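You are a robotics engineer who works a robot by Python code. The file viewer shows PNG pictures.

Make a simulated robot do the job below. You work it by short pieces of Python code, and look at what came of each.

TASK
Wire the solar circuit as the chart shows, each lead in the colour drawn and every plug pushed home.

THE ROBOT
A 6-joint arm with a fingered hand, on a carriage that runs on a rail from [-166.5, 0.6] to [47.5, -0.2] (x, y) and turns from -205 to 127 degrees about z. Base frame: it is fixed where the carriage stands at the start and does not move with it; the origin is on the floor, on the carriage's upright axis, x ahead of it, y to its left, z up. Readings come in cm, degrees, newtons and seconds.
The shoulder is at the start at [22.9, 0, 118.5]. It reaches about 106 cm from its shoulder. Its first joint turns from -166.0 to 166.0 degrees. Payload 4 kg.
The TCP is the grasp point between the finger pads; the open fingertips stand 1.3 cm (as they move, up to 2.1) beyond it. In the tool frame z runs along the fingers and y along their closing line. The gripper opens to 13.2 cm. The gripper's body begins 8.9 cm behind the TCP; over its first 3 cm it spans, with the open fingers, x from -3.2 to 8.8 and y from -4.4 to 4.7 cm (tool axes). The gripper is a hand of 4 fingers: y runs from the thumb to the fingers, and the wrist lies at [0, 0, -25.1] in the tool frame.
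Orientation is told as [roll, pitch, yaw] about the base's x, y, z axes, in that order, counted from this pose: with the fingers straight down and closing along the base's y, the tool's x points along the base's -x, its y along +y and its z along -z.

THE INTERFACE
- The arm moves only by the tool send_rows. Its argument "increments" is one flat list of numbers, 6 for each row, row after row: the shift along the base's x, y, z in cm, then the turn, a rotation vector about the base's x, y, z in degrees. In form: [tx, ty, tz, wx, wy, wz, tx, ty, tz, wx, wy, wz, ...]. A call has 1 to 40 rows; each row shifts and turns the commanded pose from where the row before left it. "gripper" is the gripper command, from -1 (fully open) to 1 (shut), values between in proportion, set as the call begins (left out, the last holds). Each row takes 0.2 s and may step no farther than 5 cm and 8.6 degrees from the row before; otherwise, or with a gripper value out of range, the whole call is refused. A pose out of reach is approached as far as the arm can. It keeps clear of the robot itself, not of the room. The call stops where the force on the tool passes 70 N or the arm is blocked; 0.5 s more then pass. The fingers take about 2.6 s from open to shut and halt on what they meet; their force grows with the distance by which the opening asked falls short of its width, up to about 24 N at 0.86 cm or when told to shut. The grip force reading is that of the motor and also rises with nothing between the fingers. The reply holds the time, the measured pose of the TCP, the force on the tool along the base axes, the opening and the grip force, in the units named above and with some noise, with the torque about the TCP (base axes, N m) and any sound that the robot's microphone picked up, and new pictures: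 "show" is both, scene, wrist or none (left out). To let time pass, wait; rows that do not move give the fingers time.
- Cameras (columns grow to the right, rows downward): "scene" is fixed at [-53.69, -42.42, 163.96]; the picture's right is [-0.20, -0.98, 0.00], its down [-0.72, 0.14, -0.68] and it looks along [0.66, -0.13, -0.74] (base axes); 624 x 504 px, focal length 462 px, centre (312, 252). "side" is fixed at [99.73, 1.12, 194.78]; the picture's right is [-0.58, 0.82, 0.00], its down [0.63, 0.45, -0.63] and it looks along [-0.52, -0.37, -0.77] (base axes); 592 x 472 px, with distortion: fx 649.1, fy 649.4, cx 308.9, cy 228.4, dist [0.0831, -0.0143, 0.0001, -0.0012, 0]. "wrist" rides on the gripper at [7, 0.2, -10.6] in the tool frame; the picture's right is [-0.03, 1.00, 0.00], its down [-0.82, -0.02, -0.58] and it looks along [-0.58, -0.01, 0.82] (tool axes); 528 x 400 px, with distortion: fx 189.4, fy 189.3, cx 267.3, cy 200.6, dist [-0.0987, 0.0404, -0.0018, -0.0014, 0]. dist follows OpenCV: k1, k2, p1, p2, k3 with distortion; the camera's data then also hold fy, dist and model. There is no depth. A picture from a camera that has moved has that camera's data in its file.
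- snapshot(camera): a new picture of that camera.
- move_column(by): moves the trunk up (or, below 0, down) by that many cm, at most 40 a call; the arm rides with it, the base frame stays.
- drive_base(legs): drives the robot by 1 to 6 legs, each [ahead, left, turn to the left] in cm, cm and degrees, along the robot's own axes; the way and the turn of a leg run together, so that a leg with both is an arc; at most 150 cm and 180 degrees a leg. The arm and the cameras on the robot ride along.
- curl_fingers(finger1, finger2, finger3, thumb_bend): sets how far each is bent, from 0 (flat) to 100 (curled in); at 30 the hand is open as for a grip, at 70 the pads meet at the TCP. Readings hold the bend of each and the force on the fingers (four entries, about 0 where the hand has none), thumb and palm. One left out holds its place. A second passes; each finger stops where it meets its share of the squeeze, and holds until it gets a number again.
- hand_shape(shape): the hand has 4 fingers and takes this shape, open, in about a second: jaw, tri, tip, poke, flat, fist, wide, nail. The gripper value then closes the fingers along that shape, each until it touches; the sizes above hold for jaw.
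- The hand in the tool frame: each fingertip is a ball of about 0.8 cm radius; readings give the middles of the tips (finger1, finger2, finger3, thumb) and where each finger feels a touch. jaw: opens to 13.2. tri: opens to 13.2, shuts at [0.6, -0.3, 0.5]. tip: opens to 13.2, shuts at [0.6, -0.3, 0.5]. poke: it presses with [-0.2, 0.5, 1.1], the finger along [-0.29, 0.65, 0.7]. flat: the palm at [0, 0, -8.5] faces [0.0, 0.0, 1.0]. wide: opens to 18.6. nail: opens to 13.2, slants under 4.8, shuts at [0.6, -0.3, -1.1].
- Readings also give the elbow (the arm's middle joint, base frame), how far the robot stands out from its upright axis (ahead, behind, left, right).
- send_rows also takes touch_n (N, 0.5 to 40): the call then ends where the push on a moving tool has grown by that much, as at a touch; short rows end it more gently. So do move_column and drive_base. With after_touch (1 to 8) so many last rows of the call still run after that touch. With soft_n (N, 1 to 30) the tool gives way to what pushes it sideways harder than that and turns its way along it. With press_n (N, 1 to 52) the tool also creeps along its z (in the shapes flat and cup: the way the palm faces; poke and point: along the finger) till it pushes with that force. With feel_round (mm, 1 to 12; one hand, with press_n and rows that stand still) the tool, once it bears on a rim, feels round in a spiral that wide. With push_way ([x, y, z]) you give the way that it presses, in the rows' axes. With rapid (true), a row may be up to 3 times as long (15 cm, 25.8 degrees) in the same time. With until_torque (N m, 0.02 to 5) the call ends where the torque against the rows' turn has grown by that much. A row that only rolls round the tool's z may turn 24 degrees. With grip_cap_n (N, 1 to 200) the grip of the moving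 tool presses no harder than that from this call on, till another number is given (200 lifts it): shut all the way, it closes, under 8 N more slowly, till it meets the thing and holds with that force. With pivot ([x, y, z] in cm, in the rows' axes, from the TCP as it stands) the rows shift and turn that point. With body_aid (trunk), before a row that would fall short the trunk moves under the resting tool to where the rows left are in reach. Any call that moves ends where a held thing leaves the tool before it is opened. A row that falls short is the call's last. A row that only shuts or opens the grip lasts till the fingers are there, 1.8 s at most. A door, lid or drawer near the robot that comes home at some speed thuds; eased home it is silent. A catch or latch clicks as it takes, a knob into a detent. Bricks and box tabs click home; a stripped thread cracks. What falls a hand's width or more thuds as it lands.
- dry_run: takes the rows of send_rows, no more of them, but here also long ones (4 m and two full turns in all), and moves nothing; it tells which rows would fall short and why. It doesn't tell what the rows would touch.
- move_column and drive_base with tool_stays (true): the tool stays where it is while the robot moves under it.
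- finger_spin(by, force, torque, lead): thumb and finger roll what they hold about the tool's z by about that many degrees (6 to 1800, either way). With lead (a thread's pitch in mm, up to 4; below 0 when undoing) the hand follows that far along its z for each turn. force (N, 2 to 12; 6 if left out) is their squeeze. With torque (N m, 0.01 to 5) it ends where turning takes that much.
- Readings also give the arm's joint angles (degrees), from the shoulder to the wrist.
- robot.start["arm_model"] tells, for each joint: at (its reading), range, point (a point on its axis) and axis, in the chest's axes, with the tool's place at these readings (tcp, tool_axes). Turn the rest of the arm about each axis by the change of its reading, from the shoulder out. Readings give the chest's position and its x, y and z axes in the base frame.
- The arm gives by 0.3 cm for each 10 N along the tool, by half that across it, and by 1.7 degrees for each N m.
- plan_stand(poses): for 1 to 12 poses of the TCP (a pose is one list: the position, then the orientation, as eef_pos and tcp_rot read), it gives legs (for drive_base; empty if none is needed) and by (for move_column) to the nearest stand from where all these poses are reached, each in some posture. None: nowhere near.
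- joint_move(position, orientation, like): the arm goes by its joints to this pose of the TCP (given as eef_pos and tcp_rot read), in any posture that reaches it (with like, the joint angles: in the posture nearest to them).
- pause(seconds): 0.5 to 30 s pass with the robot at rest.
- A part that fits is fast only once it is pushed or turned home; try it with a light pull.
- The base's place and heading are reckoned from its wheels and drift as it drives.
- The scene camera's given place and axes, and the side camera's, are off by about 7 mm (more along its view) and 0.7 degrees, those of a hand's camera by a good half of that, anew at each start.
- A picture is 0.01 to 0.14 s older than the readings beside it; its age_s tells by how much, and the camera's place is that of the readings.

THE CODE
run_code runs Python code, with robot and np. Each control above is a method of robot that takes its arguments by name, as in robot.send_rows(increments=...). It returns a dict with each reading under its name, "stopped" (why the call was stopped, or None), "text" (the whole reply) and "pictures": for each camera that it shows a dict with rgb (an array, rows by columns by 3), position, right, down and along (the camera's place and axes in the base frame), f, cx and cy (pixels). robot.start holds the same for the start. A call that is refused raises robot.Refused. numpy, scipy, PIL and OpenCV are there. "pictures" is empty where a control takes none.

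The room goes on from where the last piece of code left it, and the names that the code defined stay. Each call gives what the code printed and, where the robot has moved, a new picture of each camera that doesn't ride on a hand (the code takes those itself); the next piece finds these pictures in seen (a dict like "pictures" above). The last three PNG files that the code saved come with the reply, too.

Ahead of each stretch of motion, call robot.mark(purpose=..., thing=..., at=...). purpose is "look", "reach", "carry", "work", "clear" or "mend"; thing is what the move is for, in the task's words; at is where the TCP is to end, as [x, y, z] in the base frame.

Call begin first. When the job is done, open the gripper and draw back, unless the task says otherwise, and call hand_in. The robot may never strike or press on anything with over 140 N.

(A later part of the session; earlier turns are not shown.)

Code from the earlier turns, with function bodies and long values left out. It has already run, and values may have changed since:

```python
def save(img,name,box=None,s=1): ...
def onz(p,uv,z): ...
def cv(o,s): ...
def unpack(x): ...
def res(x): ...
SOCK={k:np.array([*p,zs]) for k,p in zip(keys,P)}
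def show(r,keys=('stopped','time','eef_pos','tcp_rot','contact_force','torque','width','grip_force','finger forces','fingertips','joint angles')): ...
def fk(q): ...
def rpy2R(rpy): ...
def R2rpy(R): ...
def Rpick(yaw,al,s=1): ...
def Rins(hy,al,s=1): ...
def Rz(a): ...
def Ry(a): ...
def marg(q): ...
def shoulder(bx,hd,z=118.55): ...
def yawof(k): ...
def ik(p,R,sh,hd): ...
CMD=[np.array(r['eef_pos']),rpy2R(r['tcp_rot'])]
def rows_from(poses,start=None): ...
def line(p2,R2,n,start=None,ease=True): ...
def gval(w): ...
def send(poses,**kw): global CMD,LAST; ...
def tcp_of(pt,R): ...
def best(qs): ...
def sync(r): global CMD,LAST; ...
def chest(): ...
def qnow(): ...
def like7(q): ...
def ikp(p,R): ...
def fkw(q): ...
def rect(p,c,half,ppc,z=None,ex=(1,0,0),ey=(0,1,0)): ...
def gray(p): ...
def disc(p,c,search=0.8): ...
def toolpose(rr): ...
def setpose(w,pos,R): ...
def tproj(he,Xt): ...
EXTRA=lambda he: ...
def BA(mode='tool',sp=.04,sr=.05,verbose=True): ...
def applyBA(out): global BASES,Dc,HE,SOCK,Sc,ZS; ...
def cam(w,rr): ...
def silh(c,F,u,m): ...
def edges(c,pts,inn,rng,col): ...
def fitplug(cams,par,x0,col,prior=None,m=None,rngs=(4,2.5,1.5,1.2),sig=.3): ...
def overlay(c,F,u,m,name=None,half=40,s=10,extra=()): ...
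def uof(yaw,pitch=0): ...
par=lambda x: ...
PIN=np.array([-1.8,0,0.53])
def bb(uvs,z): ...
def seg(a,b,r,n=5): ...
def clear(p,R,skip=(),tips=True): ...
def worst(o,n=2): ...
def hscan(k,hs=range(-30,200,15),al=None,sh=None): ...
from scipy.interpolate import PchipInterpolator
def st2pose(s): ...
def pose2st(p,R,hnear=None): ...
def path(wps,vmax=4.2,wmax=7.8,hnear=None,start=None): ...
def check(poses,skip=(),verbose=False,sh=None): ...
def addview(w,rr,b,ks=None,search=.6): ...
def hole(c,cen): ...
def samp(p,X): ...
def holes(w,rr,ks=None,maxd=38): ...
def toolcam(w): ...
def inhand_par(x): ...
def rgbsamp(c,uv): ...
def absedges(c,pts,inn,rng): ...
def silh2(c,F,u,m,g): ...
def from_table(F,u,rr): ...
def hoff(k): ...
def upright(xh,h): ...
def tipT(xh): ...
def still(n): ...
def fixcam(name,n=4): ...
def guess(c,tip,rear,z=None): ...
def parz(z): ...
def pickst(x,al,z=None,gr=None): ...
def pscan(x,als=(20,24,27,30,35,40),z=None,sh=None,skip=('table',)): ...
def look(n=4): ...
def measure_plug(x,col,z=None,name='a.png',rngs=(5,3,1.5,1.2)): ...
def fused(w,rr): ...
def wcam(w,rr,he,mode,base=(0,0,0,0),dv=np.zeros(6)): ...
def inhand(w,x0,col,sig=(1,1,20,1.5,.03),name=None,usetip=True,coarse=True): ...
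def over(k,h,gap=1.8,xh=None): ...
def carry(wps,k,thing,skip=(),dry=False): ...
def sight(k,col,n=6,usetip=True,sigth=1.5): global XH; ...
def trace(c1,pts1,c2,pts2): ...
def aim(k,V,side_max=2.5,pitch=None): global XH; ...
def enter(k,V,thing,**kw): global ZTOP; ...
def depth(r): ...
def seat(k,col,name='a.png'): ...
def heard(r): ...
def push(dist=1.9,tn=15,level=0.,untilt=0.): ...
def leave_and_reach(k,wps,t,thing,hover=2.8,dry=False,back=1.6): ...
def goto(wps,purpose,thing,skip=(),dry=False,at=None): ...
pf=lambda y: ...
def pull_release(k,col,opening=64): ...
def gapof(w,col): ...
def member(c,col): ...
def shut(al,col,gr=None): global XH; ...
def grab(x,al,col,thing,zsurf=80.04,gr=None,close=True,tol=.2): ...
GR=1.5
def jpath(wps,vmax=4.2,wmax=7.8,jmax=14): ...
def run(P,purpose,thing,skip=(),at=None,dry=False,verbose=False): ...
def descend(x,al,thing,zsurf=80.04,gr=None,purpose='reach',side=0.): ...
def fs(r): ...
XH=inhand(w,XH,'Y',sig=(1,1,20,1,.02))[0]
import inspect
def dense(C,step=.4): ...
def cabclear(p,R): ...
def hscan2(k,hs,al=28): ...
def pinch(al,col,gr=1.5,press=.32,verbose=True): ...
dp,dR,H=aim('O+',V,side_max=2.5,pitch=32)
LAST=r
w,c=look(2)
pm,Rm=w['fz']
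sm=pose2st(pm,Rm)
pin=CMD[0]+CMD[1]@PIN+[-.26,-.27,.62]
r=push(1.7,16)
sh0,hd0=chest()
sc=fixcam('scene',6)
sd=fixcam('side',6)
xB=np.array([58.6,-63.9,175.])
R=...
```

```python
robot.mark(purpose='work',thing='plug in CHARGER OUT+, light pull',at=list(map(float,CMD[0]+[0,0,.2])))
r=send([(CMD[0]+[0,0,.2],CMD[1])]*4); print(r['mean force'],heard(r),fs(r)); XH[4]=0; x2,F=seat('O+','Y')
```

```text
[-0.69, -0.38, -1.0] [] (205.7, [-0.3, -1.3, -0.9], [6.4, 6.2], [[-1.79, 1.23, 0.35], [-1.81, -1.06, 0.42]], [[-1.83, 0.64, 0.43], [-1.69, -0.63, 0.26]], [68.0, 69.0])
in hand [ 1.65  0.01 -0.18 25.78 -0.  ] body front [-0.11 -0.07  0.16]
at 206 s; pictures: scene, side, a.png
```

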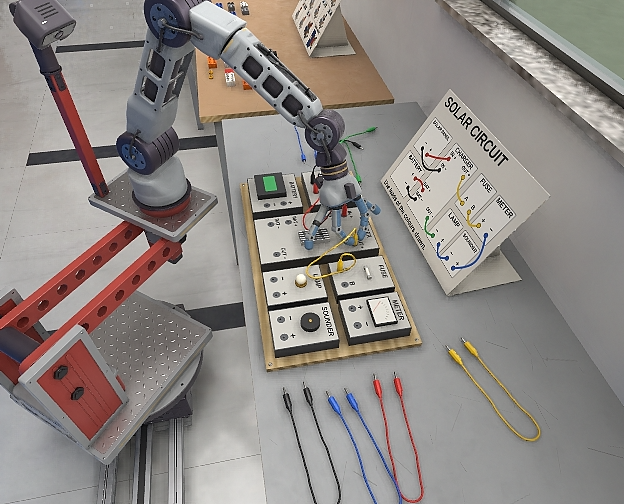

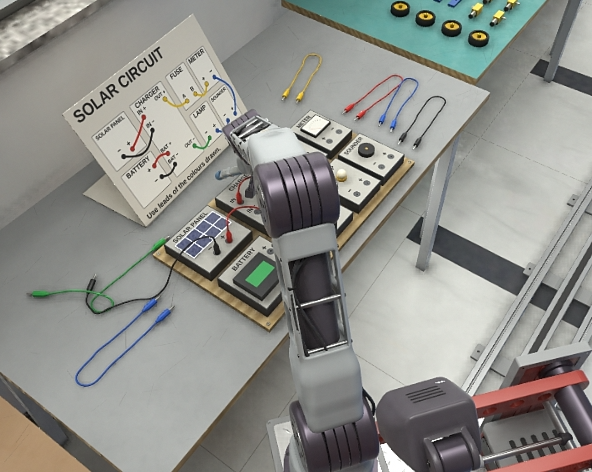

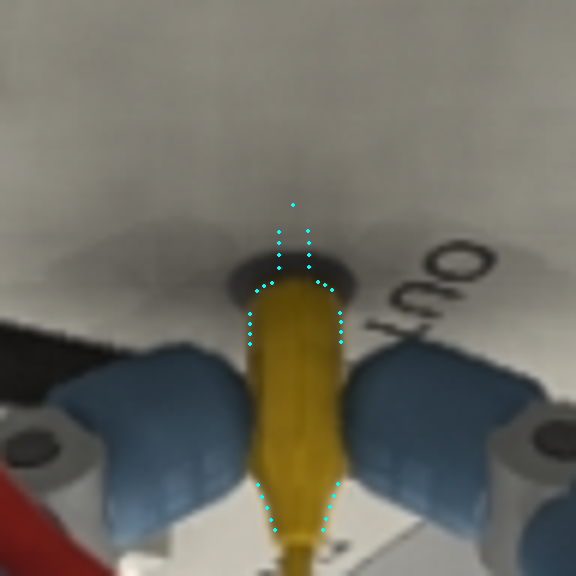

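```python
r=send([(CMD[0]+[0,0,.15],CMD[1])]*4); print(r['mean force'],heard(r),fs(r)); x2,F=seat('O+','Y')
```

```text
[-0.73, -0.45, -1.36] [] (206.6, [-0.9, 0.0, -2.0], [6.4, 6.2], [[-1.79, 1.23, 0.35], [-1.81, -1.06, 0.42]], [[-1.78, 0.62, 0.4], [-1.76, -0.58, 0.26]], [68.0, 69.0])
in hand [ 1.66  0.   -0.3  26.14  0.  ] body front [-0.1  -0.16  0.31]
at 207 s; pictures: scene, side, a.png
```

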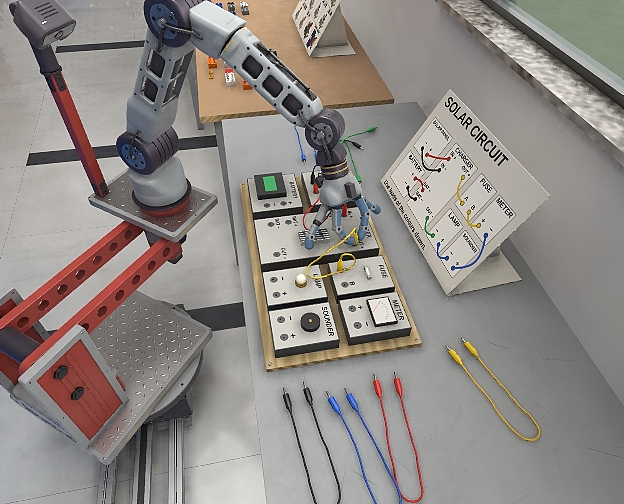

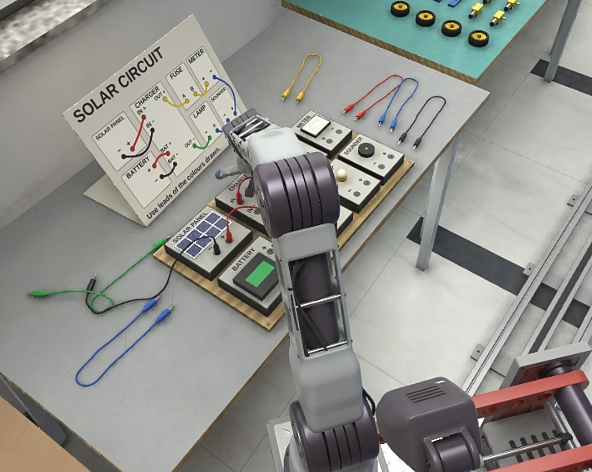

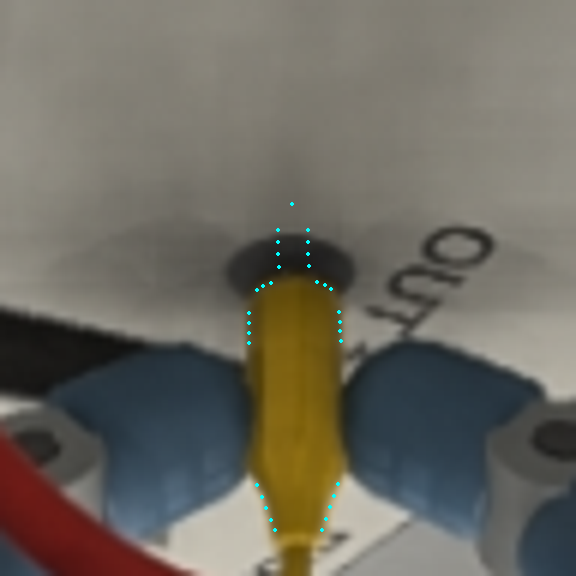

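```python
robot.mark(purpose='work',thing='yellow plug, lift clear of CHARGER OUT+ and press home again',at=list(map(float,CMD[0]+[0,0,1.9])))
p0,R=CMD[0].copy(),CMD[1].copy()
r=send([(p0+[-.02,-.01,z],R) for z in (.4,.9,1.4,1.9,1.9)]); print(fs(r),heard(r))
XH=x2.copy(); V=sight('O+','Y',n=3)
dp,dR,H2=aim('O+',V,side_max=2.5); print(dp,H2,H)
```

```text
(208.3, [0.1, -0.3, -0.5], [7.7, 7.1], [[-1.79, 1.23, 0.35], [-1.81, -1.06, 0.42]], [[-1.79, 0.57, 0.46], [-1.7, -0.6, 0.24]], [68.0, 69.0]) ['heard: pop']
in hand [ 1.66  0.   -0.3  26.14  0.  ] -> [ 1.54 -0.    0.16 26.27  0.  ] 3.2 disc (array([0.16, 0.06, 0.  ]), 0.009, 0.835)
hole [-0.15 -0.15  0.  ] 0.82 before [[-0.14, -0.15, 0.78, 11.86], [-0.18, -0.14, 0.64, 16.43]]
[-0.02 -0.   -0.79] [ 19.06 -68.41  84.17] [ 19.   -68.33  84.18]
at 208 s; pictures: scene, side, a.png, b.png
```

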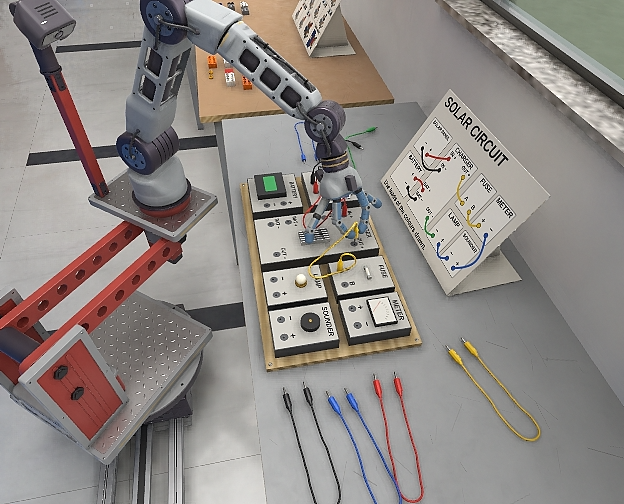

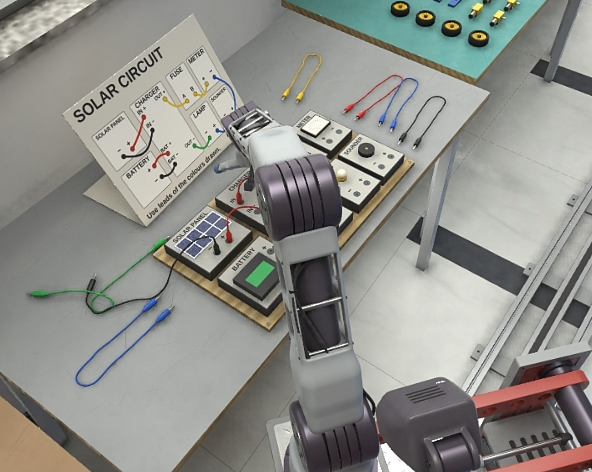

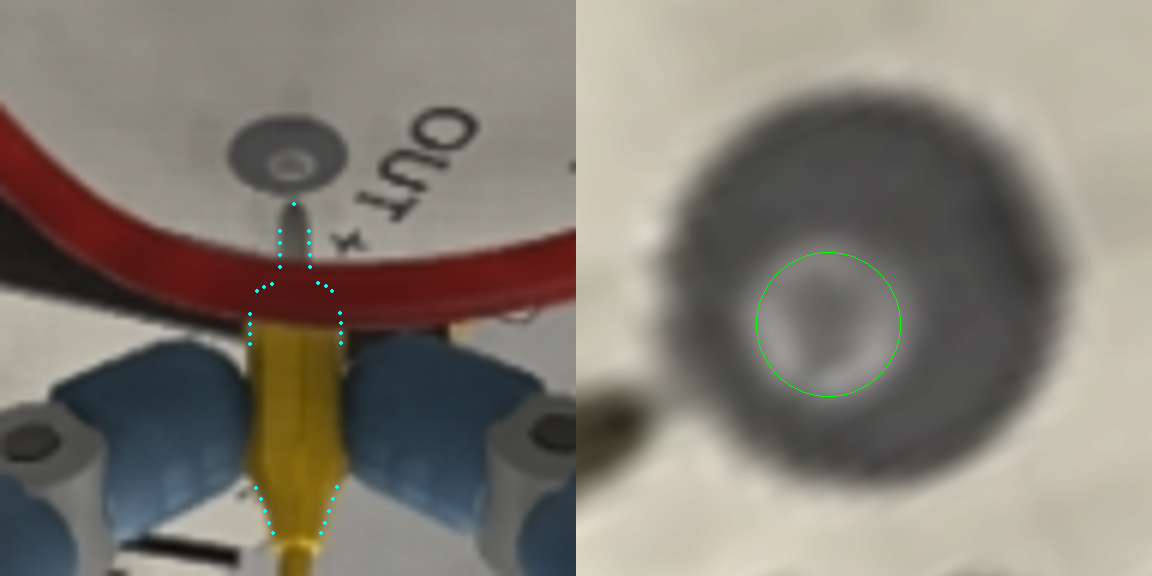

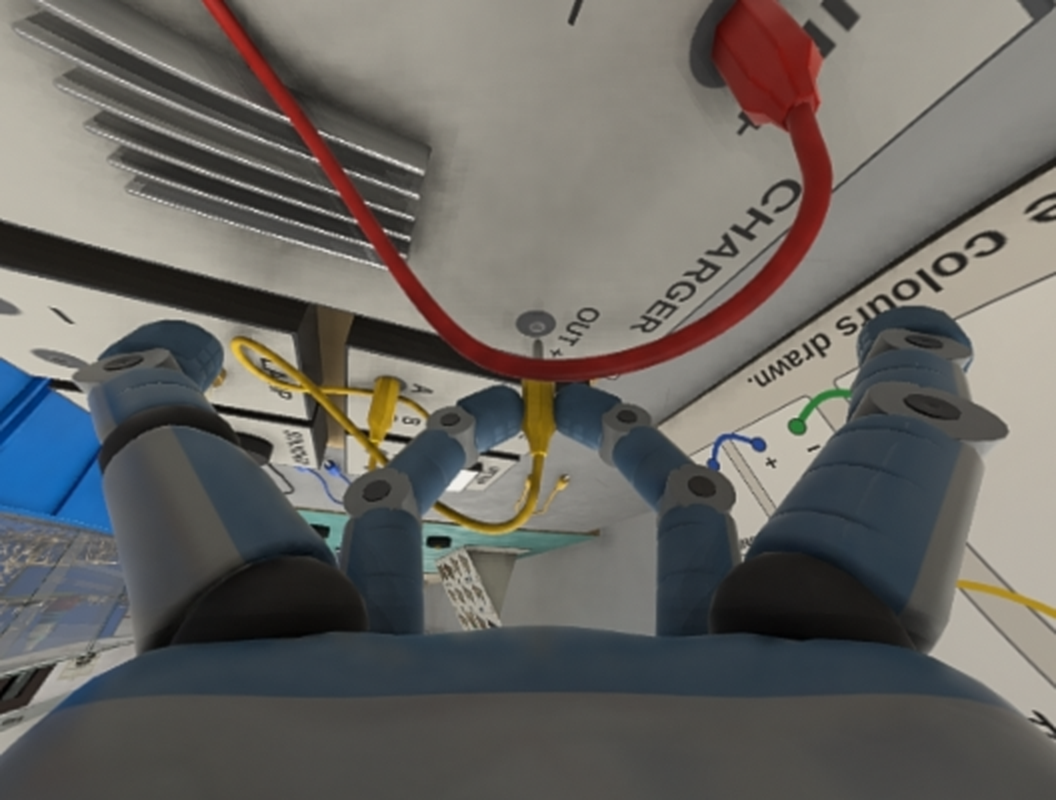

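```python
ZTOP=V['p'][2]+dp[2]; p0=CMD[0]+dp; R=CMD[1].copy()
robot.mark(purpose='work',thing='yellow lead, plug into CHARGER OUT+',at=list(map(float,V['p']+dp-[0,0,1.6])))
r=send([(p0+[0,0,z],R) for z in (.35,0,-.35,-.7,-1,-1.3,-1.6,-1.85,-2.1,-2.35,-2.55,-2.55)],touch_n=16); depth(r); print(fs(r)); x2,F=seat('O+','Y')
if r['contact_force'][2]>8 and F[2]<.15: ok=pull_release('O+','Y')
```

```text
depth 1.81 stopped False F [-1.0, -0.1, 13.3] fingers [0.0, 11.1, 10.4, 0.1, 0.1, 0.0] ['heard: snap']
(211.1, [-1.0, -0.1, 13.3], [11.1, 10.4], [[-1.83, 1.09, 0.35], [-1.75, -1.13, 0.25]], [[-1.79, 0.56, 0.34], [-1.71, -0.64, 0.26]], [69.0, 69.0])
in hand [ 1.29 -0.02 -0.5  27.08  0.01] body front [-0.2  -0.15 -0.01]
pull [0.05, 0.0, -1.24] []
pull [0.48, -0.13, -4.06] []
in hand [ 1.59 -0.03 -0.3  26.82  0.  ] body front [-0.27 -0.11 -0.09]
released [0.1, 0.0, 0.0, 0.0, 0.0, 0.0]
at 214 s; pictures: scene, side, a.png
```

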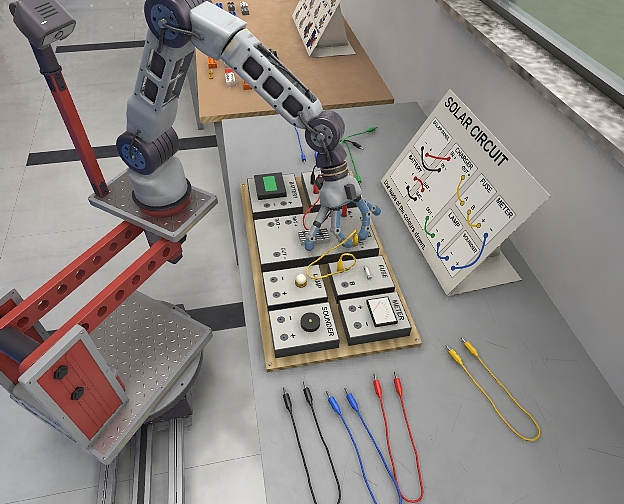

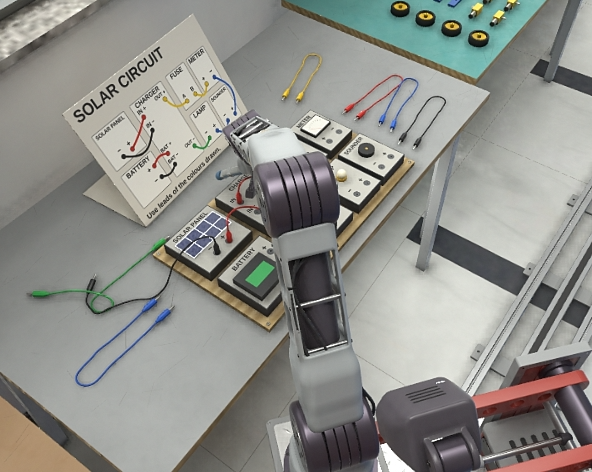

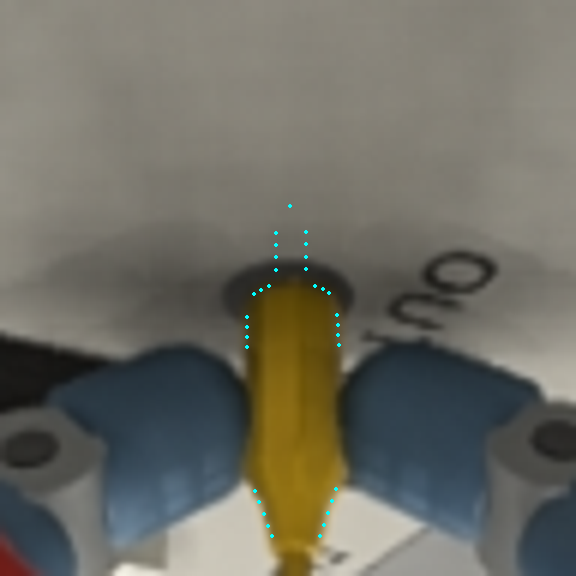

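```python
src=inspect.getsource(pull_release).replace("if r['mean force'][2]<-1.5 and","if r['mean force'][2]<-2.4 and").replace("if -1.8<r['mean force'][2]","if -2.6<r['mean force'][2]").replace("(r['mean force'][2]+3.2)*.05","(r['mean force'][2]+3.8)*.05")
exec(src)
sc=fixcam('scene',6); sd=fixcam('side',6); fd=cv((10,220),5)
xB1=guess(sd,fd(822,428),fd(728,515)); xB1,s=fitplug([sd],par,xB1,'B',rngs=(2,1.5,1.2)); print(xB1,s.cost)
xB2=guess(sd,fd(755,378),fd(662,460)); xB2,s=fitplug([sd],par,xB2,'B',rngs=(2,1.5,1.2)); print(xB2,s.cost)
print('loop',onz(sd,[fd(370,832),fd(330,790)],80.25))
pscan(xB1,(20,24,27))
t=pickst(xB1,25); s0=pose2st(*CMD); print(s0,t)
P=jpath([[s0[0]+.4,s0[1]+.2,s0[2]+4,s0[3],s0[4]],[s0[0]+1.5,s0[1]+1,s0[2]+12,s0[3],s0[4]-3],[40,-62,102,90,-5],[t[0]-2,t[1],t[2]+13,160,-50],[t[0]+.5,t[1],t[2]+4.5,t[3],t[4]]])
check(P,skip=('O+',),verbose=True)
```

```text
[ 58.41 -63.78 177.22] 2.1529812686814527
[ 58.18 -67.74 176.32] 4.424312112768037
loop [[ 79.38 -65.37  80.25]
 [ 79.06 -67.89  80.25]]
20 [[25, 33, 117, -56, 86, -116], [25, 33, 117, 124, -86, 64]] [('board', 8.6), ('modules', 10.4), ('solar', 11.8)]
24 [[26, 31, 117, -55, 83, -118], [26, 31, 117, 125, -83, 62]] [('board', 8.6), ('modules', 10.1), ('solar', 11.7)]
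27 [[26, 30, 117, -54, 81, -120], [26, 30, 117, 126, -81, 60]] [('board', 8.6), ('modules', 9.9), ('solar', 11.5)]
[ 18.8  -68.48  85.96  25.16  25.7 ] [ 59.9  -63.85  80.84 177.22 -65.  ]
[ 19.01 -68.41  88.03  25.19  25.85] [ 87  21 101 -20  37 -48] [('sink', 2.8), ('modules', 3.0)]
[ 19.27 -68.21  92.15  24.88  25.4 ] [ 87  18  98 -17  42 -51] [('sink', 6.2), ('plug IN+', 6.7)]
[ 19.52 -68.12  96.28  24.45  24.52] [ 87  17  93 -15  49 -54] [('plug IN+', 9.5), ('sink', 10.1)]
[ 21.58 -66.45  98.29  27.35  19.97] [ 87  15  92 -12  57 -60] [('plug IN+', 9.8), ('sink', 12.7)]
[ 23.97 -65.12  98.91  33.38  15.44] [ 87  13  92 -10  62 -67] [('plug IN+', 10.1), ('plug S+', 13.2)]
[ 26.16 -64.27  99.46  40.24  11.6 ] [ 86  12  92  -8  66 -74] [('plug IN+', 11.4), ('plug S+', 11.7)]
[ 28.25 -63.66  99.96  47.46   8.2 ] [ 86  11  92  -7  70 -81] [('plug S+', 11.1), ('plug S-', 11.9)]
[ 30.27 -63.18 100.44  54.85   5.17] [ 85  10  92  -6  73 -88] [('plug S+', 11.3), ('plug S-', 11.5)]
[ 32.25 -62.79 100.89  62.3    2.48] [ 84  10  92  -5  76 -95] [('plug S-', 11.7), ('plug S+', 12.2)]
[ 34.23 -62.46 101.3   69.77   0.13] [  83    9   92   -4   78 -102] [('plug S-', 12.6), ('plug S+', 13.6)]
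[ 36.22 -62.19 101.66  77.23  -1.89] [  82    8   92   -3   81 -108] [('plug S-', 13.8), ('plug S+', 14.2)]
[ 38.3  -62.01 101.93  84.64  -3.68] [  80    8   92   -3   83 -114] [('plug S-', 14.5), ('plug S+', 14.8)]
[ 40.69 -62.05 101.94  91.97  -5.6 ] [  78    8   92   -2   85 -119] [('plug S-', 14.7), ('plug S+', 14.8)]
[ 43.04 -62.24 101.42  99.1   -8.46] [  74    8   92   -4   87 -123] [('plug S+', 14.0), ('plug S-', 14.5)]
[ 45.13 -62.39 100.67 105.97 -11.9 ] [  70    9   93   -7   88 -125] [('plug S-', 13.4), ('plug S+', 13.4)]
[ 47.03 -62.5   99.85 112.67 -15.71] [  66    9   94  -10   89 -127] [('plug S-', 12.5), ('plug S+', 12.9)]
[ 48.77 -62.59  99.01 119.25 -19.78] [  62   10   95  -13   90 -129] [('plug S-', 12.0), ('plug S+', 12.2)]
[ 50.38 -62.69  98.2  125.73 -24.06] [  58   11   96  -17   90 -131] [('plug S-', 11.8), ('plug S+', 12.0)]
[ 51.88 -62.81  97.41 132.13 -28.5 ] [  54   12   97  -21   91 -132] [('plug S-', 11.7), ('plug S+', 12.2)]
[ 53.31 -62.97  96.65 138.46 -33.07] [  50   13   98  -25   91 -133] [('plug S-', 11.8), ('plug S+', 12.9)]
[ 54.67 -63.17  95.9  144.7  -37.76] [  45   14   99  -29   92 -134] [('plug S-', 12.4), ('modules', 13.9)]
[ 55.99 -63.42  95.14 150.85 -42.54] [  41   16  101  -33   92 -134] [('plug S-', 13.4), ('modules', 13.8)]
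[ 57.26 -63.7   94.32 156.87 -47.39] [  38   17  102  -37   92 -135] [('modules', 13.6), ('solar', 13.7)]
[ 58.43 -63.97  93.14 162.67 -52.43] [  34   19  104  -41   92 -134] [('modules', 13.3), ('solar', 13.7)]
[ 59.31 -64.11  90.43 168.16 -57.83] [  30   21  108  -46   90 -131] [('table', 10.9), ('modules', 12.2)]
[ 60.04 -63.99  87.01 174.03 -62.81] [  27   25  113  -51   87 -126] [('table', 7.2), ('modules', 11.5)]
[ 60.4  -63.85  85.34 177.22 -65.  ] [  25   26  116  -54   86 -123] [('table', 5.5), ('modules', 11.6)]
rows 27 margin 23.0 max step 8.0 min|J5| 37.0 end [  25   26  116  -54   86 -123] [('sink', 2.8), ('modules', 3.0), ('plug IN+', 3.7)]
at 214 s; pictures: none, as the robot has not moved
```

```python
if run(P,'reach','blue lead, first plug',skip=('O+',),at=st2pose(t)[0]):
    xB1=measure_plug(xB1,'B'); w,c=look(2); save(w['rgb'],'b.png',None,2)
    xb,s=fitplug([c],par,xB2,'B',rngs=(5,3,1.5,1.2)); print(xb,s.cost)
    sc=fixcam('scene',4); save(sc['rgb'],'c.png',(250,160,400,300),7)
```

```text
rows 27 margin 23.0 max step 8.0 min|J5| 37.0 end [  25   26  116  -54   86 -123] [('sink', 2.8), ('modules', 3.0), ('plug IN+', 3.7)]
{'time': 220.1, 'stopped': None, 'contact_force': [0.3, 0.4, 0.6], 'grip_force': 0.0, 'joint angles': [25.1, 26.1, 0.0, 115.9, -53.6, 85.8, -123.0]}
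plug [ 58.45 -63.68 177.54] cost 3.7
[ 58.15 -66.96 163.84] 4.15326377663113
at 220 s; pictures: scene, side, a.png, b.png, c.png
```

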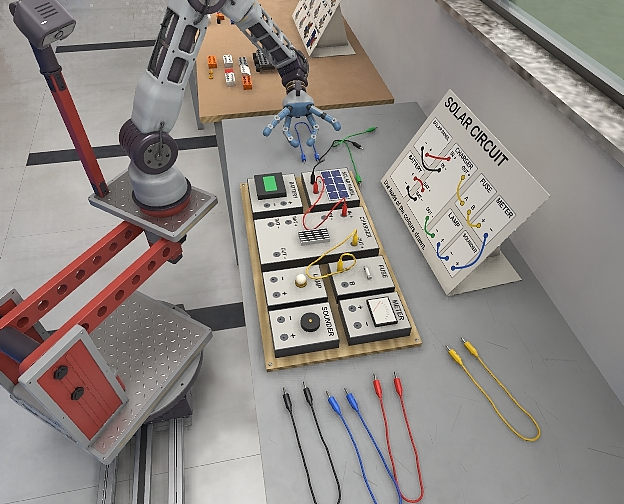

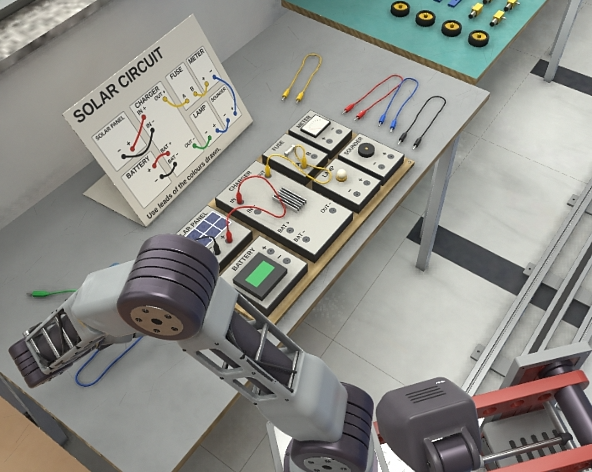

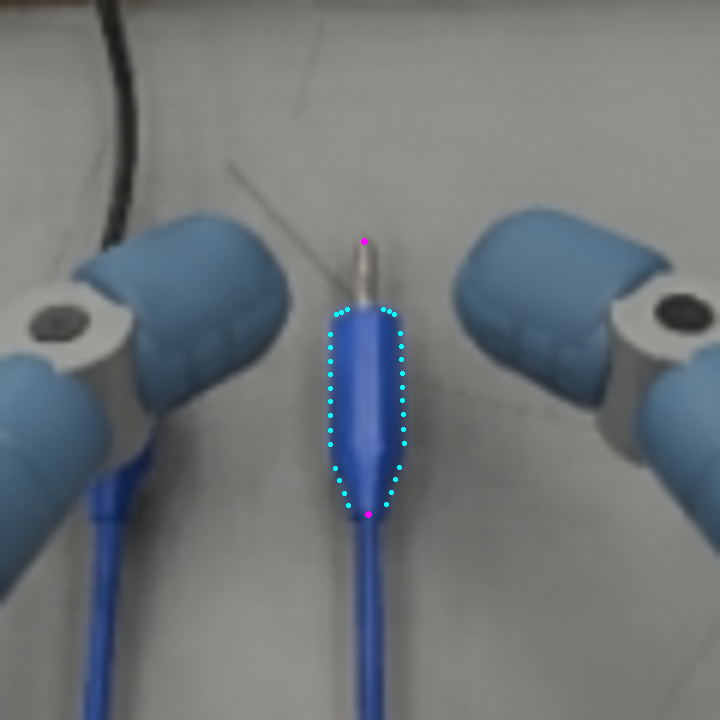

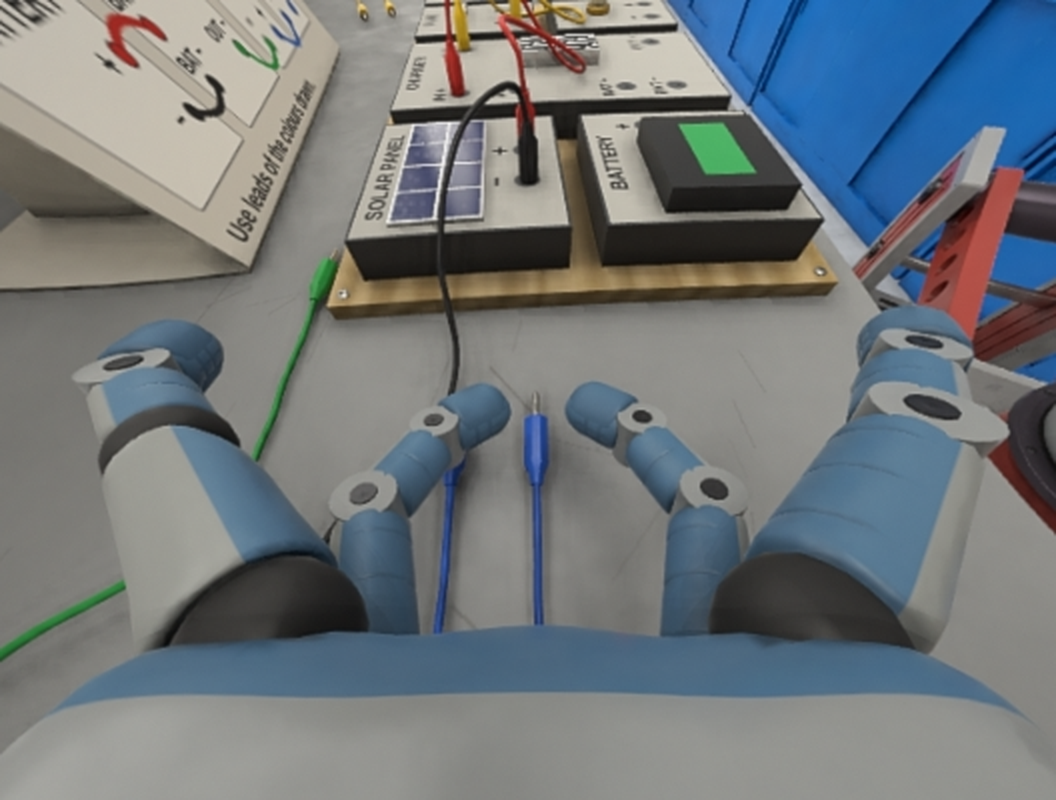

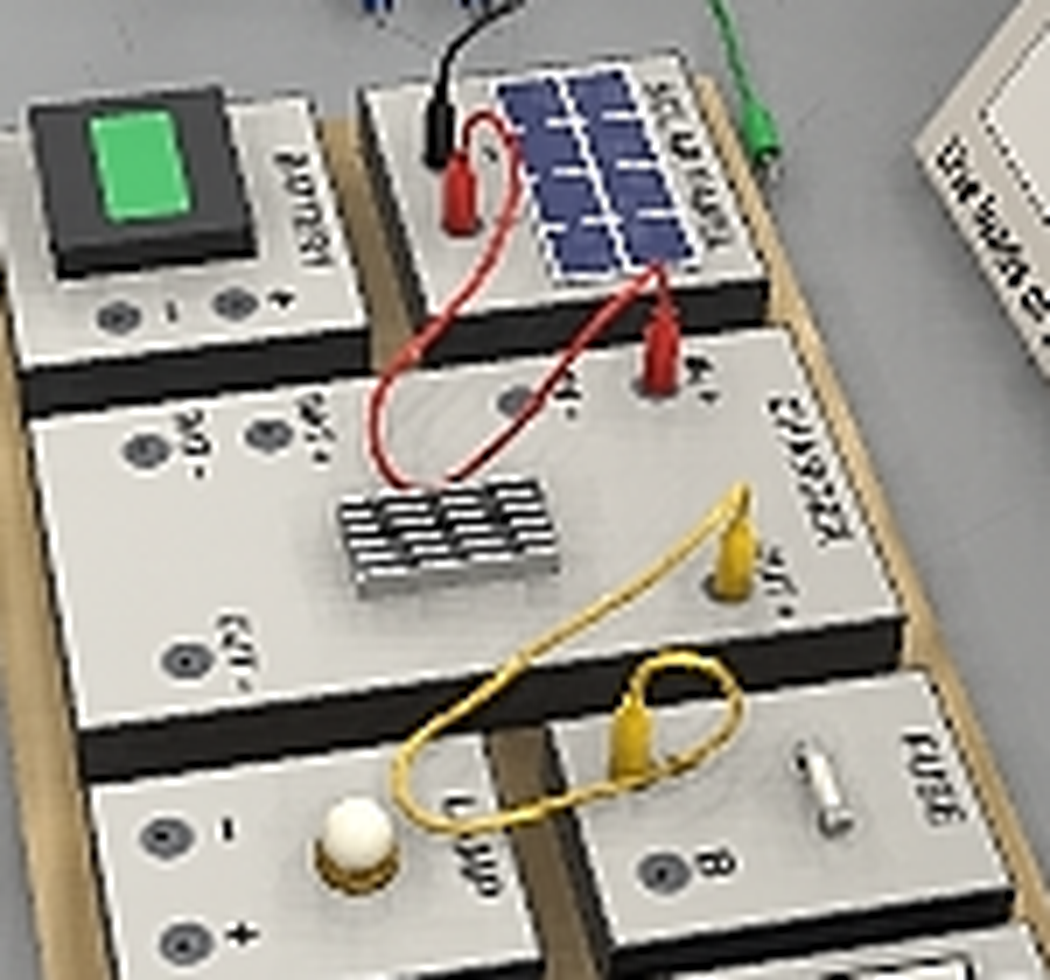

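```python
AL=28
z_=descend(xB1,AL,'blue lead, first plug',80.04,1.5,side=.3)
print(fs(LAST))
```

```text
touch True pinch over surface 0.9 [1.4, -0.7, 1.8] [0.0, 0.9, 1.2, 0.1, 0.0, 0.1] [None, [-2.3, 1.75, 1.49], [-2.35, -1.78, 1.46], None]
(223.4, [1.4, -0.7, 1.8], [0.9, 1.2], [[-1.86, 1.75, 0.59], [-1.81, -1.84, 0.62]], [[-2.3, 1.75, 1.49], [-2.35, -1.78, 1.46]], [64.0, 64.0])
at 223 s; pictures: scene, side, a.png
```

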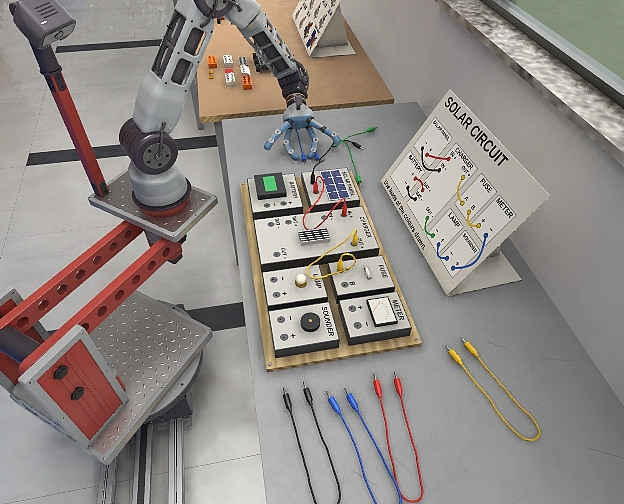

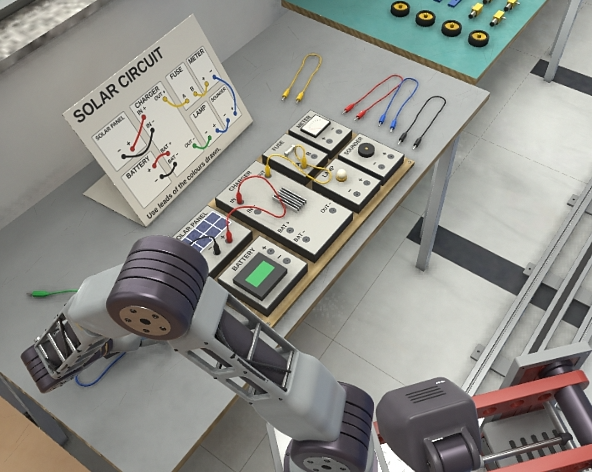

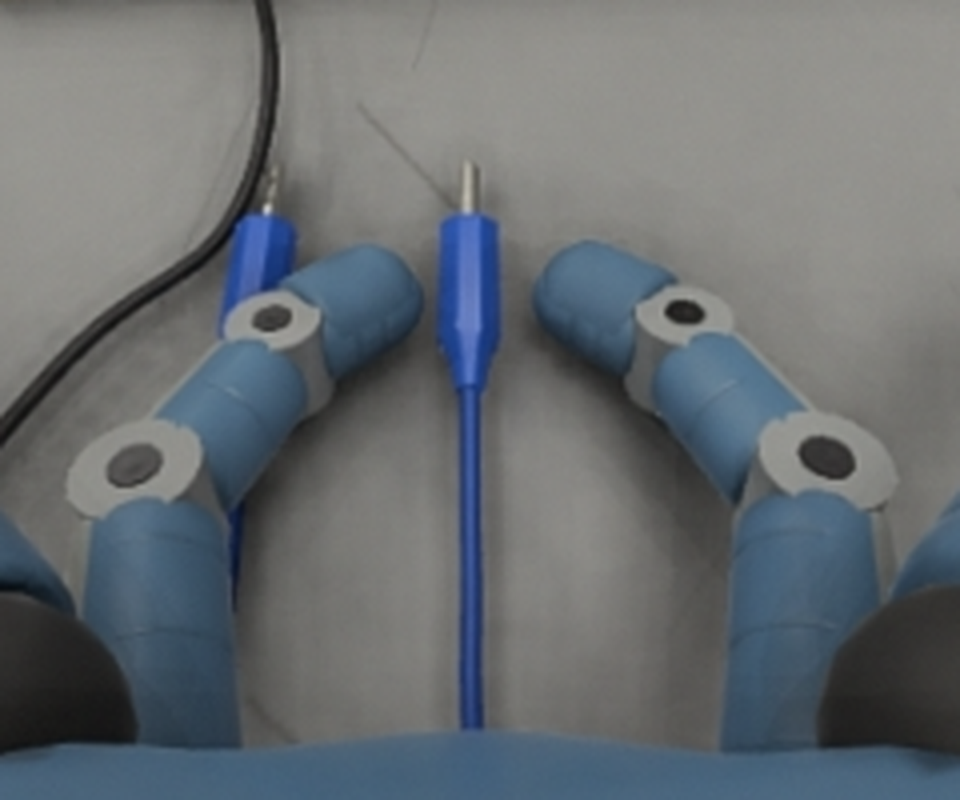

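```python
def nest(r):
    t=r.get('touch'); f=np.array(r['fingertips'][1:3])
    if not t or t[1] is None or t[2] is None: return None
    d=np.array(t[1:3])-f; a=np.radians(XH[3]); n=d[:,0]*np.cos(a)-d[:,2]*np.sin(a); half=(f[0,1]-f[1,1])/2
    return round(float(half*n.sum()/np.abs(d[:,1]).sum()),2),round(float(2*half),2)
def pinch(al,col,gr=1.5,press=.5,tn=7,verbose=True):
    r=send([(CMD[0]+[0,0,.08],CMD[1])]*2)
    c0=[CMD[0].copy(),CMD[1].copy()]; r=robot.curl_fingers(finger2=67.5,finger3=67.5); globals()['LAST']=r
    if verbose: print('light',fs(r))
    r=send([(c0[0]-[0,0,press*i/3],c0[1]) for i in (1,2,3,3)],touch_n=tn)
    if verbose: print('pressed',r['stopped'] is not None,fs(r))
    ok=shut(al,col,gr); print(fs(LAST),nest(LAST)); return ok
pinch(AL,'B')
```

```text
light (225.6, [0.4, 0.8, 0.3], [0.4, 0.3], [[-1.75, 1.15, 0.48], [-1.82, -1.51, 0.4]], [[-2.04, 0.51, 0.67], [-1.97, -0.85, 0.5]], [68.0, 66.0])
pressed True (227.0, [-0.4, -0.5, 1.5], [0.8, 2.2], [[-1.8, 0.98, 0.49], [-1.87, -1.45, 0.55]], [[-1.86, 0.26, 0.59], [-2.11, -1.08, 1.05]], [69.0, 65.0])
[0.1, 6.5, 6.2, 0.0, 0.1, 0.1] [[-1.79, 1.6, 0.51], [-1.77, -0.67, 0.29]] [None, [-1.9, 0.98, 0.54], [-2.05, -0.08, 0.44], None]
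in hand [ 1.56  0.44 -2.87 27.9  -0.26] 5.1
(228.2, [0.3, -0.1, 0.8], [6.5, 6.2], [[-1.79, 1.6, 0.51], [-1.77, -0.67, 0.29]], [[-1.9, 0.98, 0.54], [-2.05, -0.08, 0.44]], [66.0, 71.0]) (-0.4, 2.27)
at 228 s; pictures: scene, side, a.png
```

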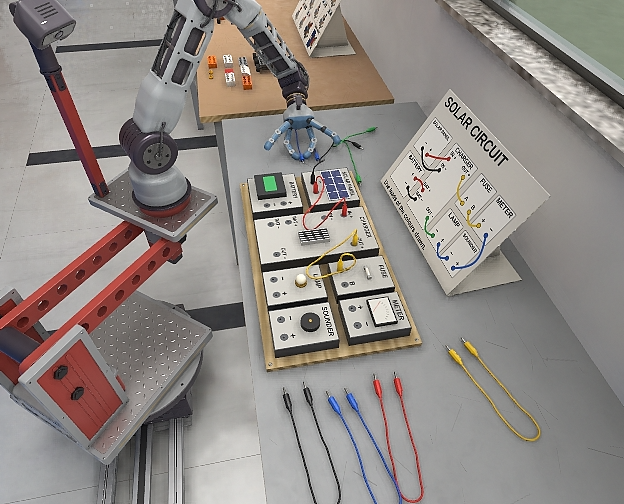

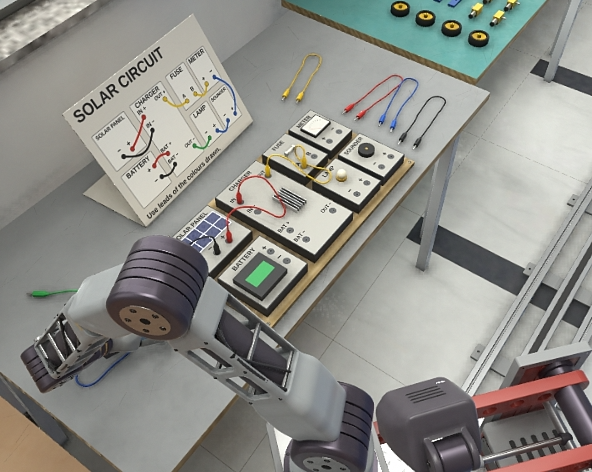

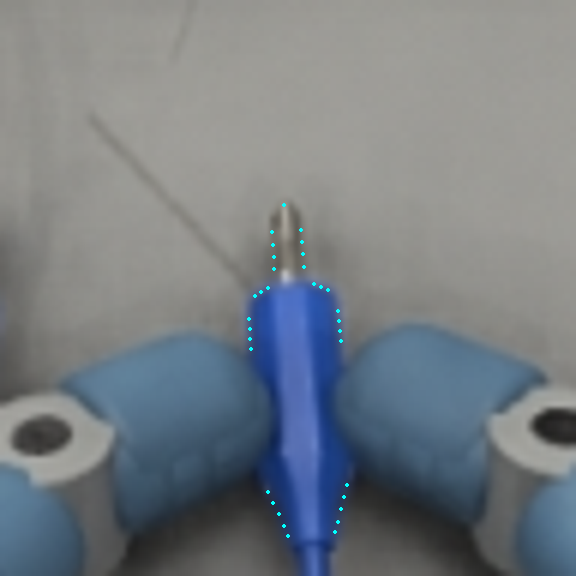

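```python
def visw(w):
    c=toolcam(w); I=w['rgb'].astype(float); return None
s0=pose2st(*CMD,hnear=177); print(s0)
hscan2('N-',(45,60,70,80),28)
PA=jpath([[s0[0]+.5,s0[1]+.1,s0[2]+3,s0[3],s0[4]],[67,-61.5,98,172,-52],[70,-58.5,113,155,-35],[67,-56,122,135,-15]],vmax=3.6)
if run(PA,'carry','blue lead, plug for SOUNDER -',at=st2pose(over('N-',70))[0]):
    print(fs(LAST),nest(LAST)); w,c=look(1); save(w['rgb'],'a.png',(200,140,340,280),6)
```

```text
[ 60.11 -63.61  80.95 177.68 -62.1 ]
N- 45 (array([ 121,   25,  100,   23,   32, -133]), 39) [('lamp', -0.5), ('sounder', 2.2)] {'red S+': (14.6, [1.8, 10.1, -1.3])}
N- 60 (array([ 124,   27,   96,   30,   40, -154]), 18) [('lamp', 2.3), ('sounder', 2.6)] {'red S+': (15.4, [1.8, 10.1, -1.3])}
N- 70 (array([ 126,   29,   92,   32,   47, -165]), 7) [('sounder', 2.8), ('lamp', 4.1)] {'red S+': (16.6, [1.8, 10.1, -1.3])}
N- 80 (array([ 127,   32,   87,   32,   53, -175]), -3) [('sounder', 3.1), ('lamp', 5.0)] {'red S+': (18.0, [1.8, 10.1, -1.3])}
rows 15 margin -7.0 max step 5.0 min|J5| 81.0 end [  38    2   68  -10  122 -128] [('table', 2.9), ('board', 10.0), ('modules', 10.6)]
NOT MOVED
at 228 s; pictures: none, as the robot has not moved
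```

```python
for pos in ([70,-58,112],[66,-56,120],[55,-54,121],[43,-52,121],[30,-51,119]):
    print(pos)
    for hy in (170,140,110,80,50):
        row=[]
        for tl in (-60,-45,-30,-15,0,15,28):
            q=ikp(*st2pose(np.array([*pos,hy,tl]))); row.append('   --    ' if q is None else '%3d/%4d '%(q[4],q[5]))
        print('   h',hy,''.join(row))
```

```text
[70, -58, 112]
   h 170 120/-143 114/-145 107/-148 100/-153  93/-161  89/-170  88/ 179 
   h 140 136/-126 127/-124 117/-124 105/-125  93/-130  82/-138  74/-149 
   h 110 145/ -99 134/ -98 122/ -97 108/ -97  93/ -98  78/-101  63/-104 
   h 80 142/ -67 132/ -69 120/ -70 107/ -69  93/ -67  79/ -62  67/ -54 
   h 50 129/ -44 122/ -45 113/ -45 103/ -42  93/ -36  85/ -26  80/ -15 
[66, -56, 120]
   h 170 125/-155 121/-156 116/-158 111/-161 106/-167 103/-174 102/ 179 
   h 140 142/-140 135/-135 127/-133 117/-133 106/-136  96/-143  88/-152 
   h 110 154/-110 145/-106 134/-104 120/-104 106/-104  91/-107  77/-112 
   h 80 154/ -66 145/ -71 133/ -73 120/ -74 106/ -73  91/ -70  78/ -64 
   h 50 141/ -38 135/ -43 127/ -45 117/ -45 106/ -42  96/ -35  89/ -26 
[55, -54, 121]
   h 170 116/-164 112/-168 110/-173 108/-179 108/ 174 109/ 168 111/ 164 
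   h 140 133/-150 128/-149 122/-149 115/-150 108/-155 102/-162  99/-170 
   h 110 148/-131 141/-125 131/-122 120/-122 108/-124  95/-130  86/-138 
   h 80 156/ -94 147/ -93 136/ -92 122/ -92 108/ -92  92/ -93  78/ -94 
   h 50 150/ -53 143/ -58 133/ -62 121/ -62 108/ -61  94/ -56  84/ -48 
[43, -52, 121]
   h 170 101/-174  99/ 177 100/ 169 103/ 161 108/ 155 114/ 151 119/ 150 
   h 140 121/-161 118/-163 114/-165 111/-169 108/-174 106/ 179 106/ 174 
   h 110 139/-147 134/-143 126/-141 117/-141 108/-144  98/-150  93/-158 
   h 80 154/-123 146/-117 135/-113 122/-111 108/-112  93/-116  80/-123 
   h 50 158/ -75 149/ -79 137/ -81 123/ -81 108/ -81  91/ -79  77/ -77 
[30, -51, 119]
   h 170  81/ 178  82/ 165  88/ 154  96/ 146 107/ 141 117/ 139 125/ 141 
   h 140 106/-168 104/-174 104/-179 104/ 175 106/ 170 108/ 167 110/ 164 
   h 110 129/-158 125/-157 119/-156 113/-156 106/-159  99/-164  95/-171 
   h 80 150/-147 143/-137 133/-130 120/-127 106/-128  91/-133  80/-140 
   h 50 168/-112 155/-101 140/ -98 123/ -97 105/ -97  87/ -98  71/-100
at 228 s; pictures: none, as the robot has not moved
```

```python
PA=jpath([[s0[0]+.5,s0[1]+.1,s0[2]+3,s0[3],s0[4]],[66,-61.5,97,166,-45],[69,-58.5,111,140,-10],[64,-55.5,121,110,12]],vmax=3.6)
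if run(PA,'carry','blue lead, plug for SOUNDER -',at=st2pose(over('N-',65))[0]):
    print(fs(LAST),nest(LAST)); w,c=look(1); save(w['rgb'],'a.png',(200,140,340,280),6)
```

```text
rows 17 margin 15.0 max step 5.0 min|J5| 81.0 end [  52  -14   87    4   96 -111] [('table', 2.9), ('board', 10.1), ('modules', 10.7)]
{'time': 232.0, 'stopped': None, 'contact_force': [-1.1, 0.3, -0.1], 'grip_force': 5.5, 'joint angles': [51.4, -13.7, 0.0, 86.9, 4.5, 96.3, -111.7]}
(232.0, [-1.1, 0.3, -0.1], [5.8, 5.2], [[-1.76, 1.56, 0.55], [-1.79, -0.66, 0.29]], [[-2.02, 1.02, 0.5], [-2.12, -0.05, 0.49]], [66.0, 71.0]) (-0.57, 2.22)
at 233 s; pictures: scene, side, a.png
```

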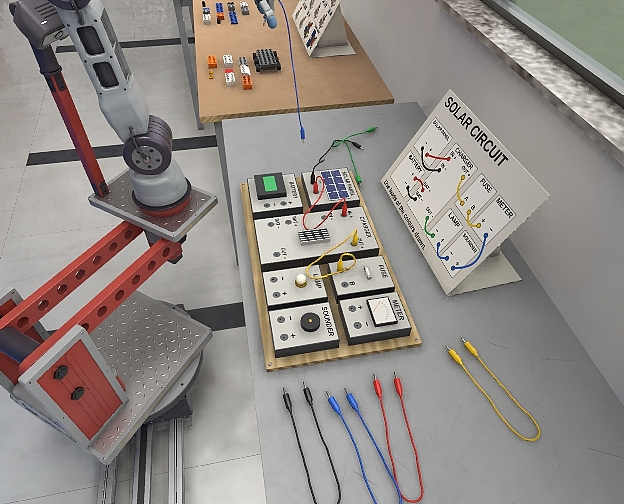

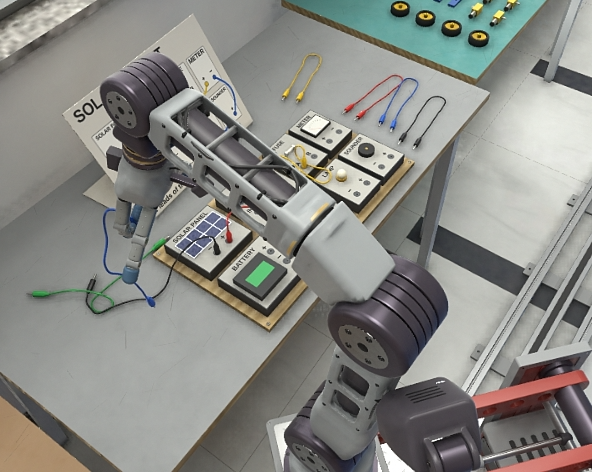

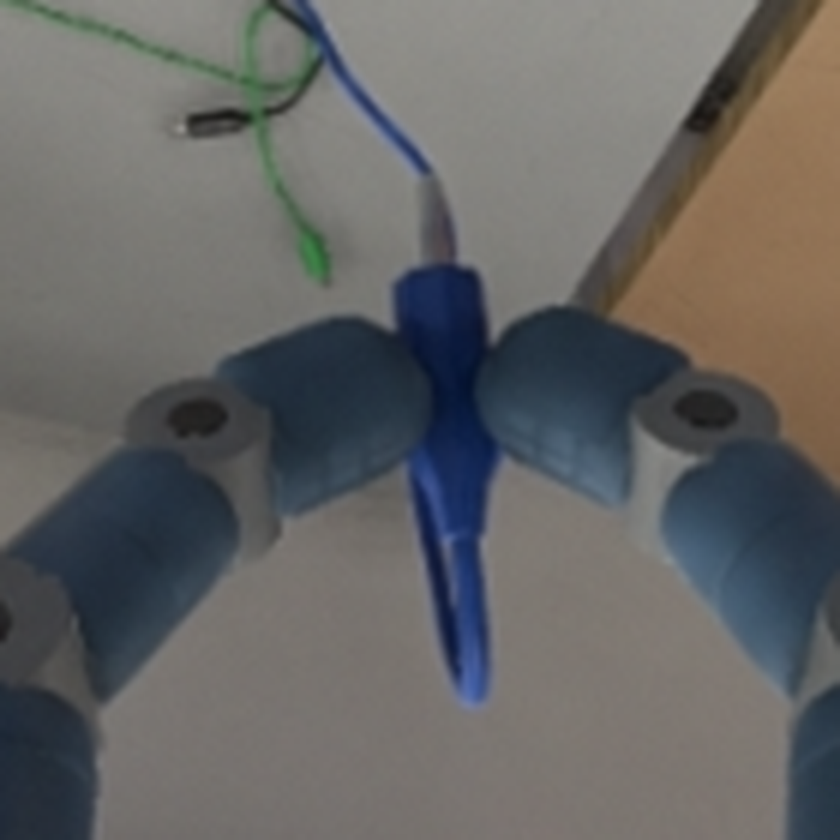

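```python
XH[4]=-.5; XH[3]=30
tN=over('N-',64,1.6); s0=pose2st(*CMD,hnear=110)
def ramp(wps,wts,hnear=None):
    s0=pose2st(*CMD,hnear=wps[0][3]); Wp=np.array([s0]+[list(w) for w in wps],float); t=np.r_[0,np.cumsum(np.linalg.norm(np.diff(Wp[:,:3],axis=0),axis=1))]
    f=PchipInterpolator(t,Wp); wts=np.array(wts,float); return [st2pose(s) for s in f(np.cumsum(wts)/wts.sum()*t[-1])]
P1=ramp([[50,-50.5,124,88,22],[39,-47.7,124,72,28],[31,-47,121.5,65,29]],[1,2,3,4,5,6,6,6,6,5,4,3,2,1])
P2=path([[30,-47,118.3,65,29],[21,-47,114.5,65,29],[10,-47.3,107.5,64,30],[3,-47.8,98,64,30],[tN[0]+.2,tN[1],tN[2]+2.5,64,30],tN],start=P1[-1],vmax=4.4)
if run(P1+P2,'carry','blue lead, plug for SOUNDER -'):
    print(fs(LAST),nest(LAST))
    if LAST['grip_force']>3: V=sight('N-','B',n=2)
```

```text
rows 26 margin 12.0 max step 9.0 min|J5| 45.0 end [ 126   26   94   32   45 -160] [('modules', 3.6), ('lamp', 3.9), ('board', 6.6)]
{'time': 233.7, 'stopped': None, 'contact_force': [0.3, 0.1, 0.0], 'grip_force': 5.2, 'joint angles': [51.3, -13.7, 0.0, 86.9, 4.4, 96.4, -111.7]}
(233.7, [0.3, 0.1, 0.0], [5.8, 5.3], [[-1.76, 1.56, 0.55], [-1.79, -0.66, 0.29]], [[-2.03, 1.0, 0.53], [-2.13, -0.1, 0.52]], [66.0, 72.0]) (-0.63, 2.22)
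in hand [ 1.56  0.44 -2.87 30.   -0.5 ] -> [ 1.63  0.41 -3.89 32.95 -0.49] 10.4 disc None
at 235 s; pictures: scene, side, a.png, b.png
```

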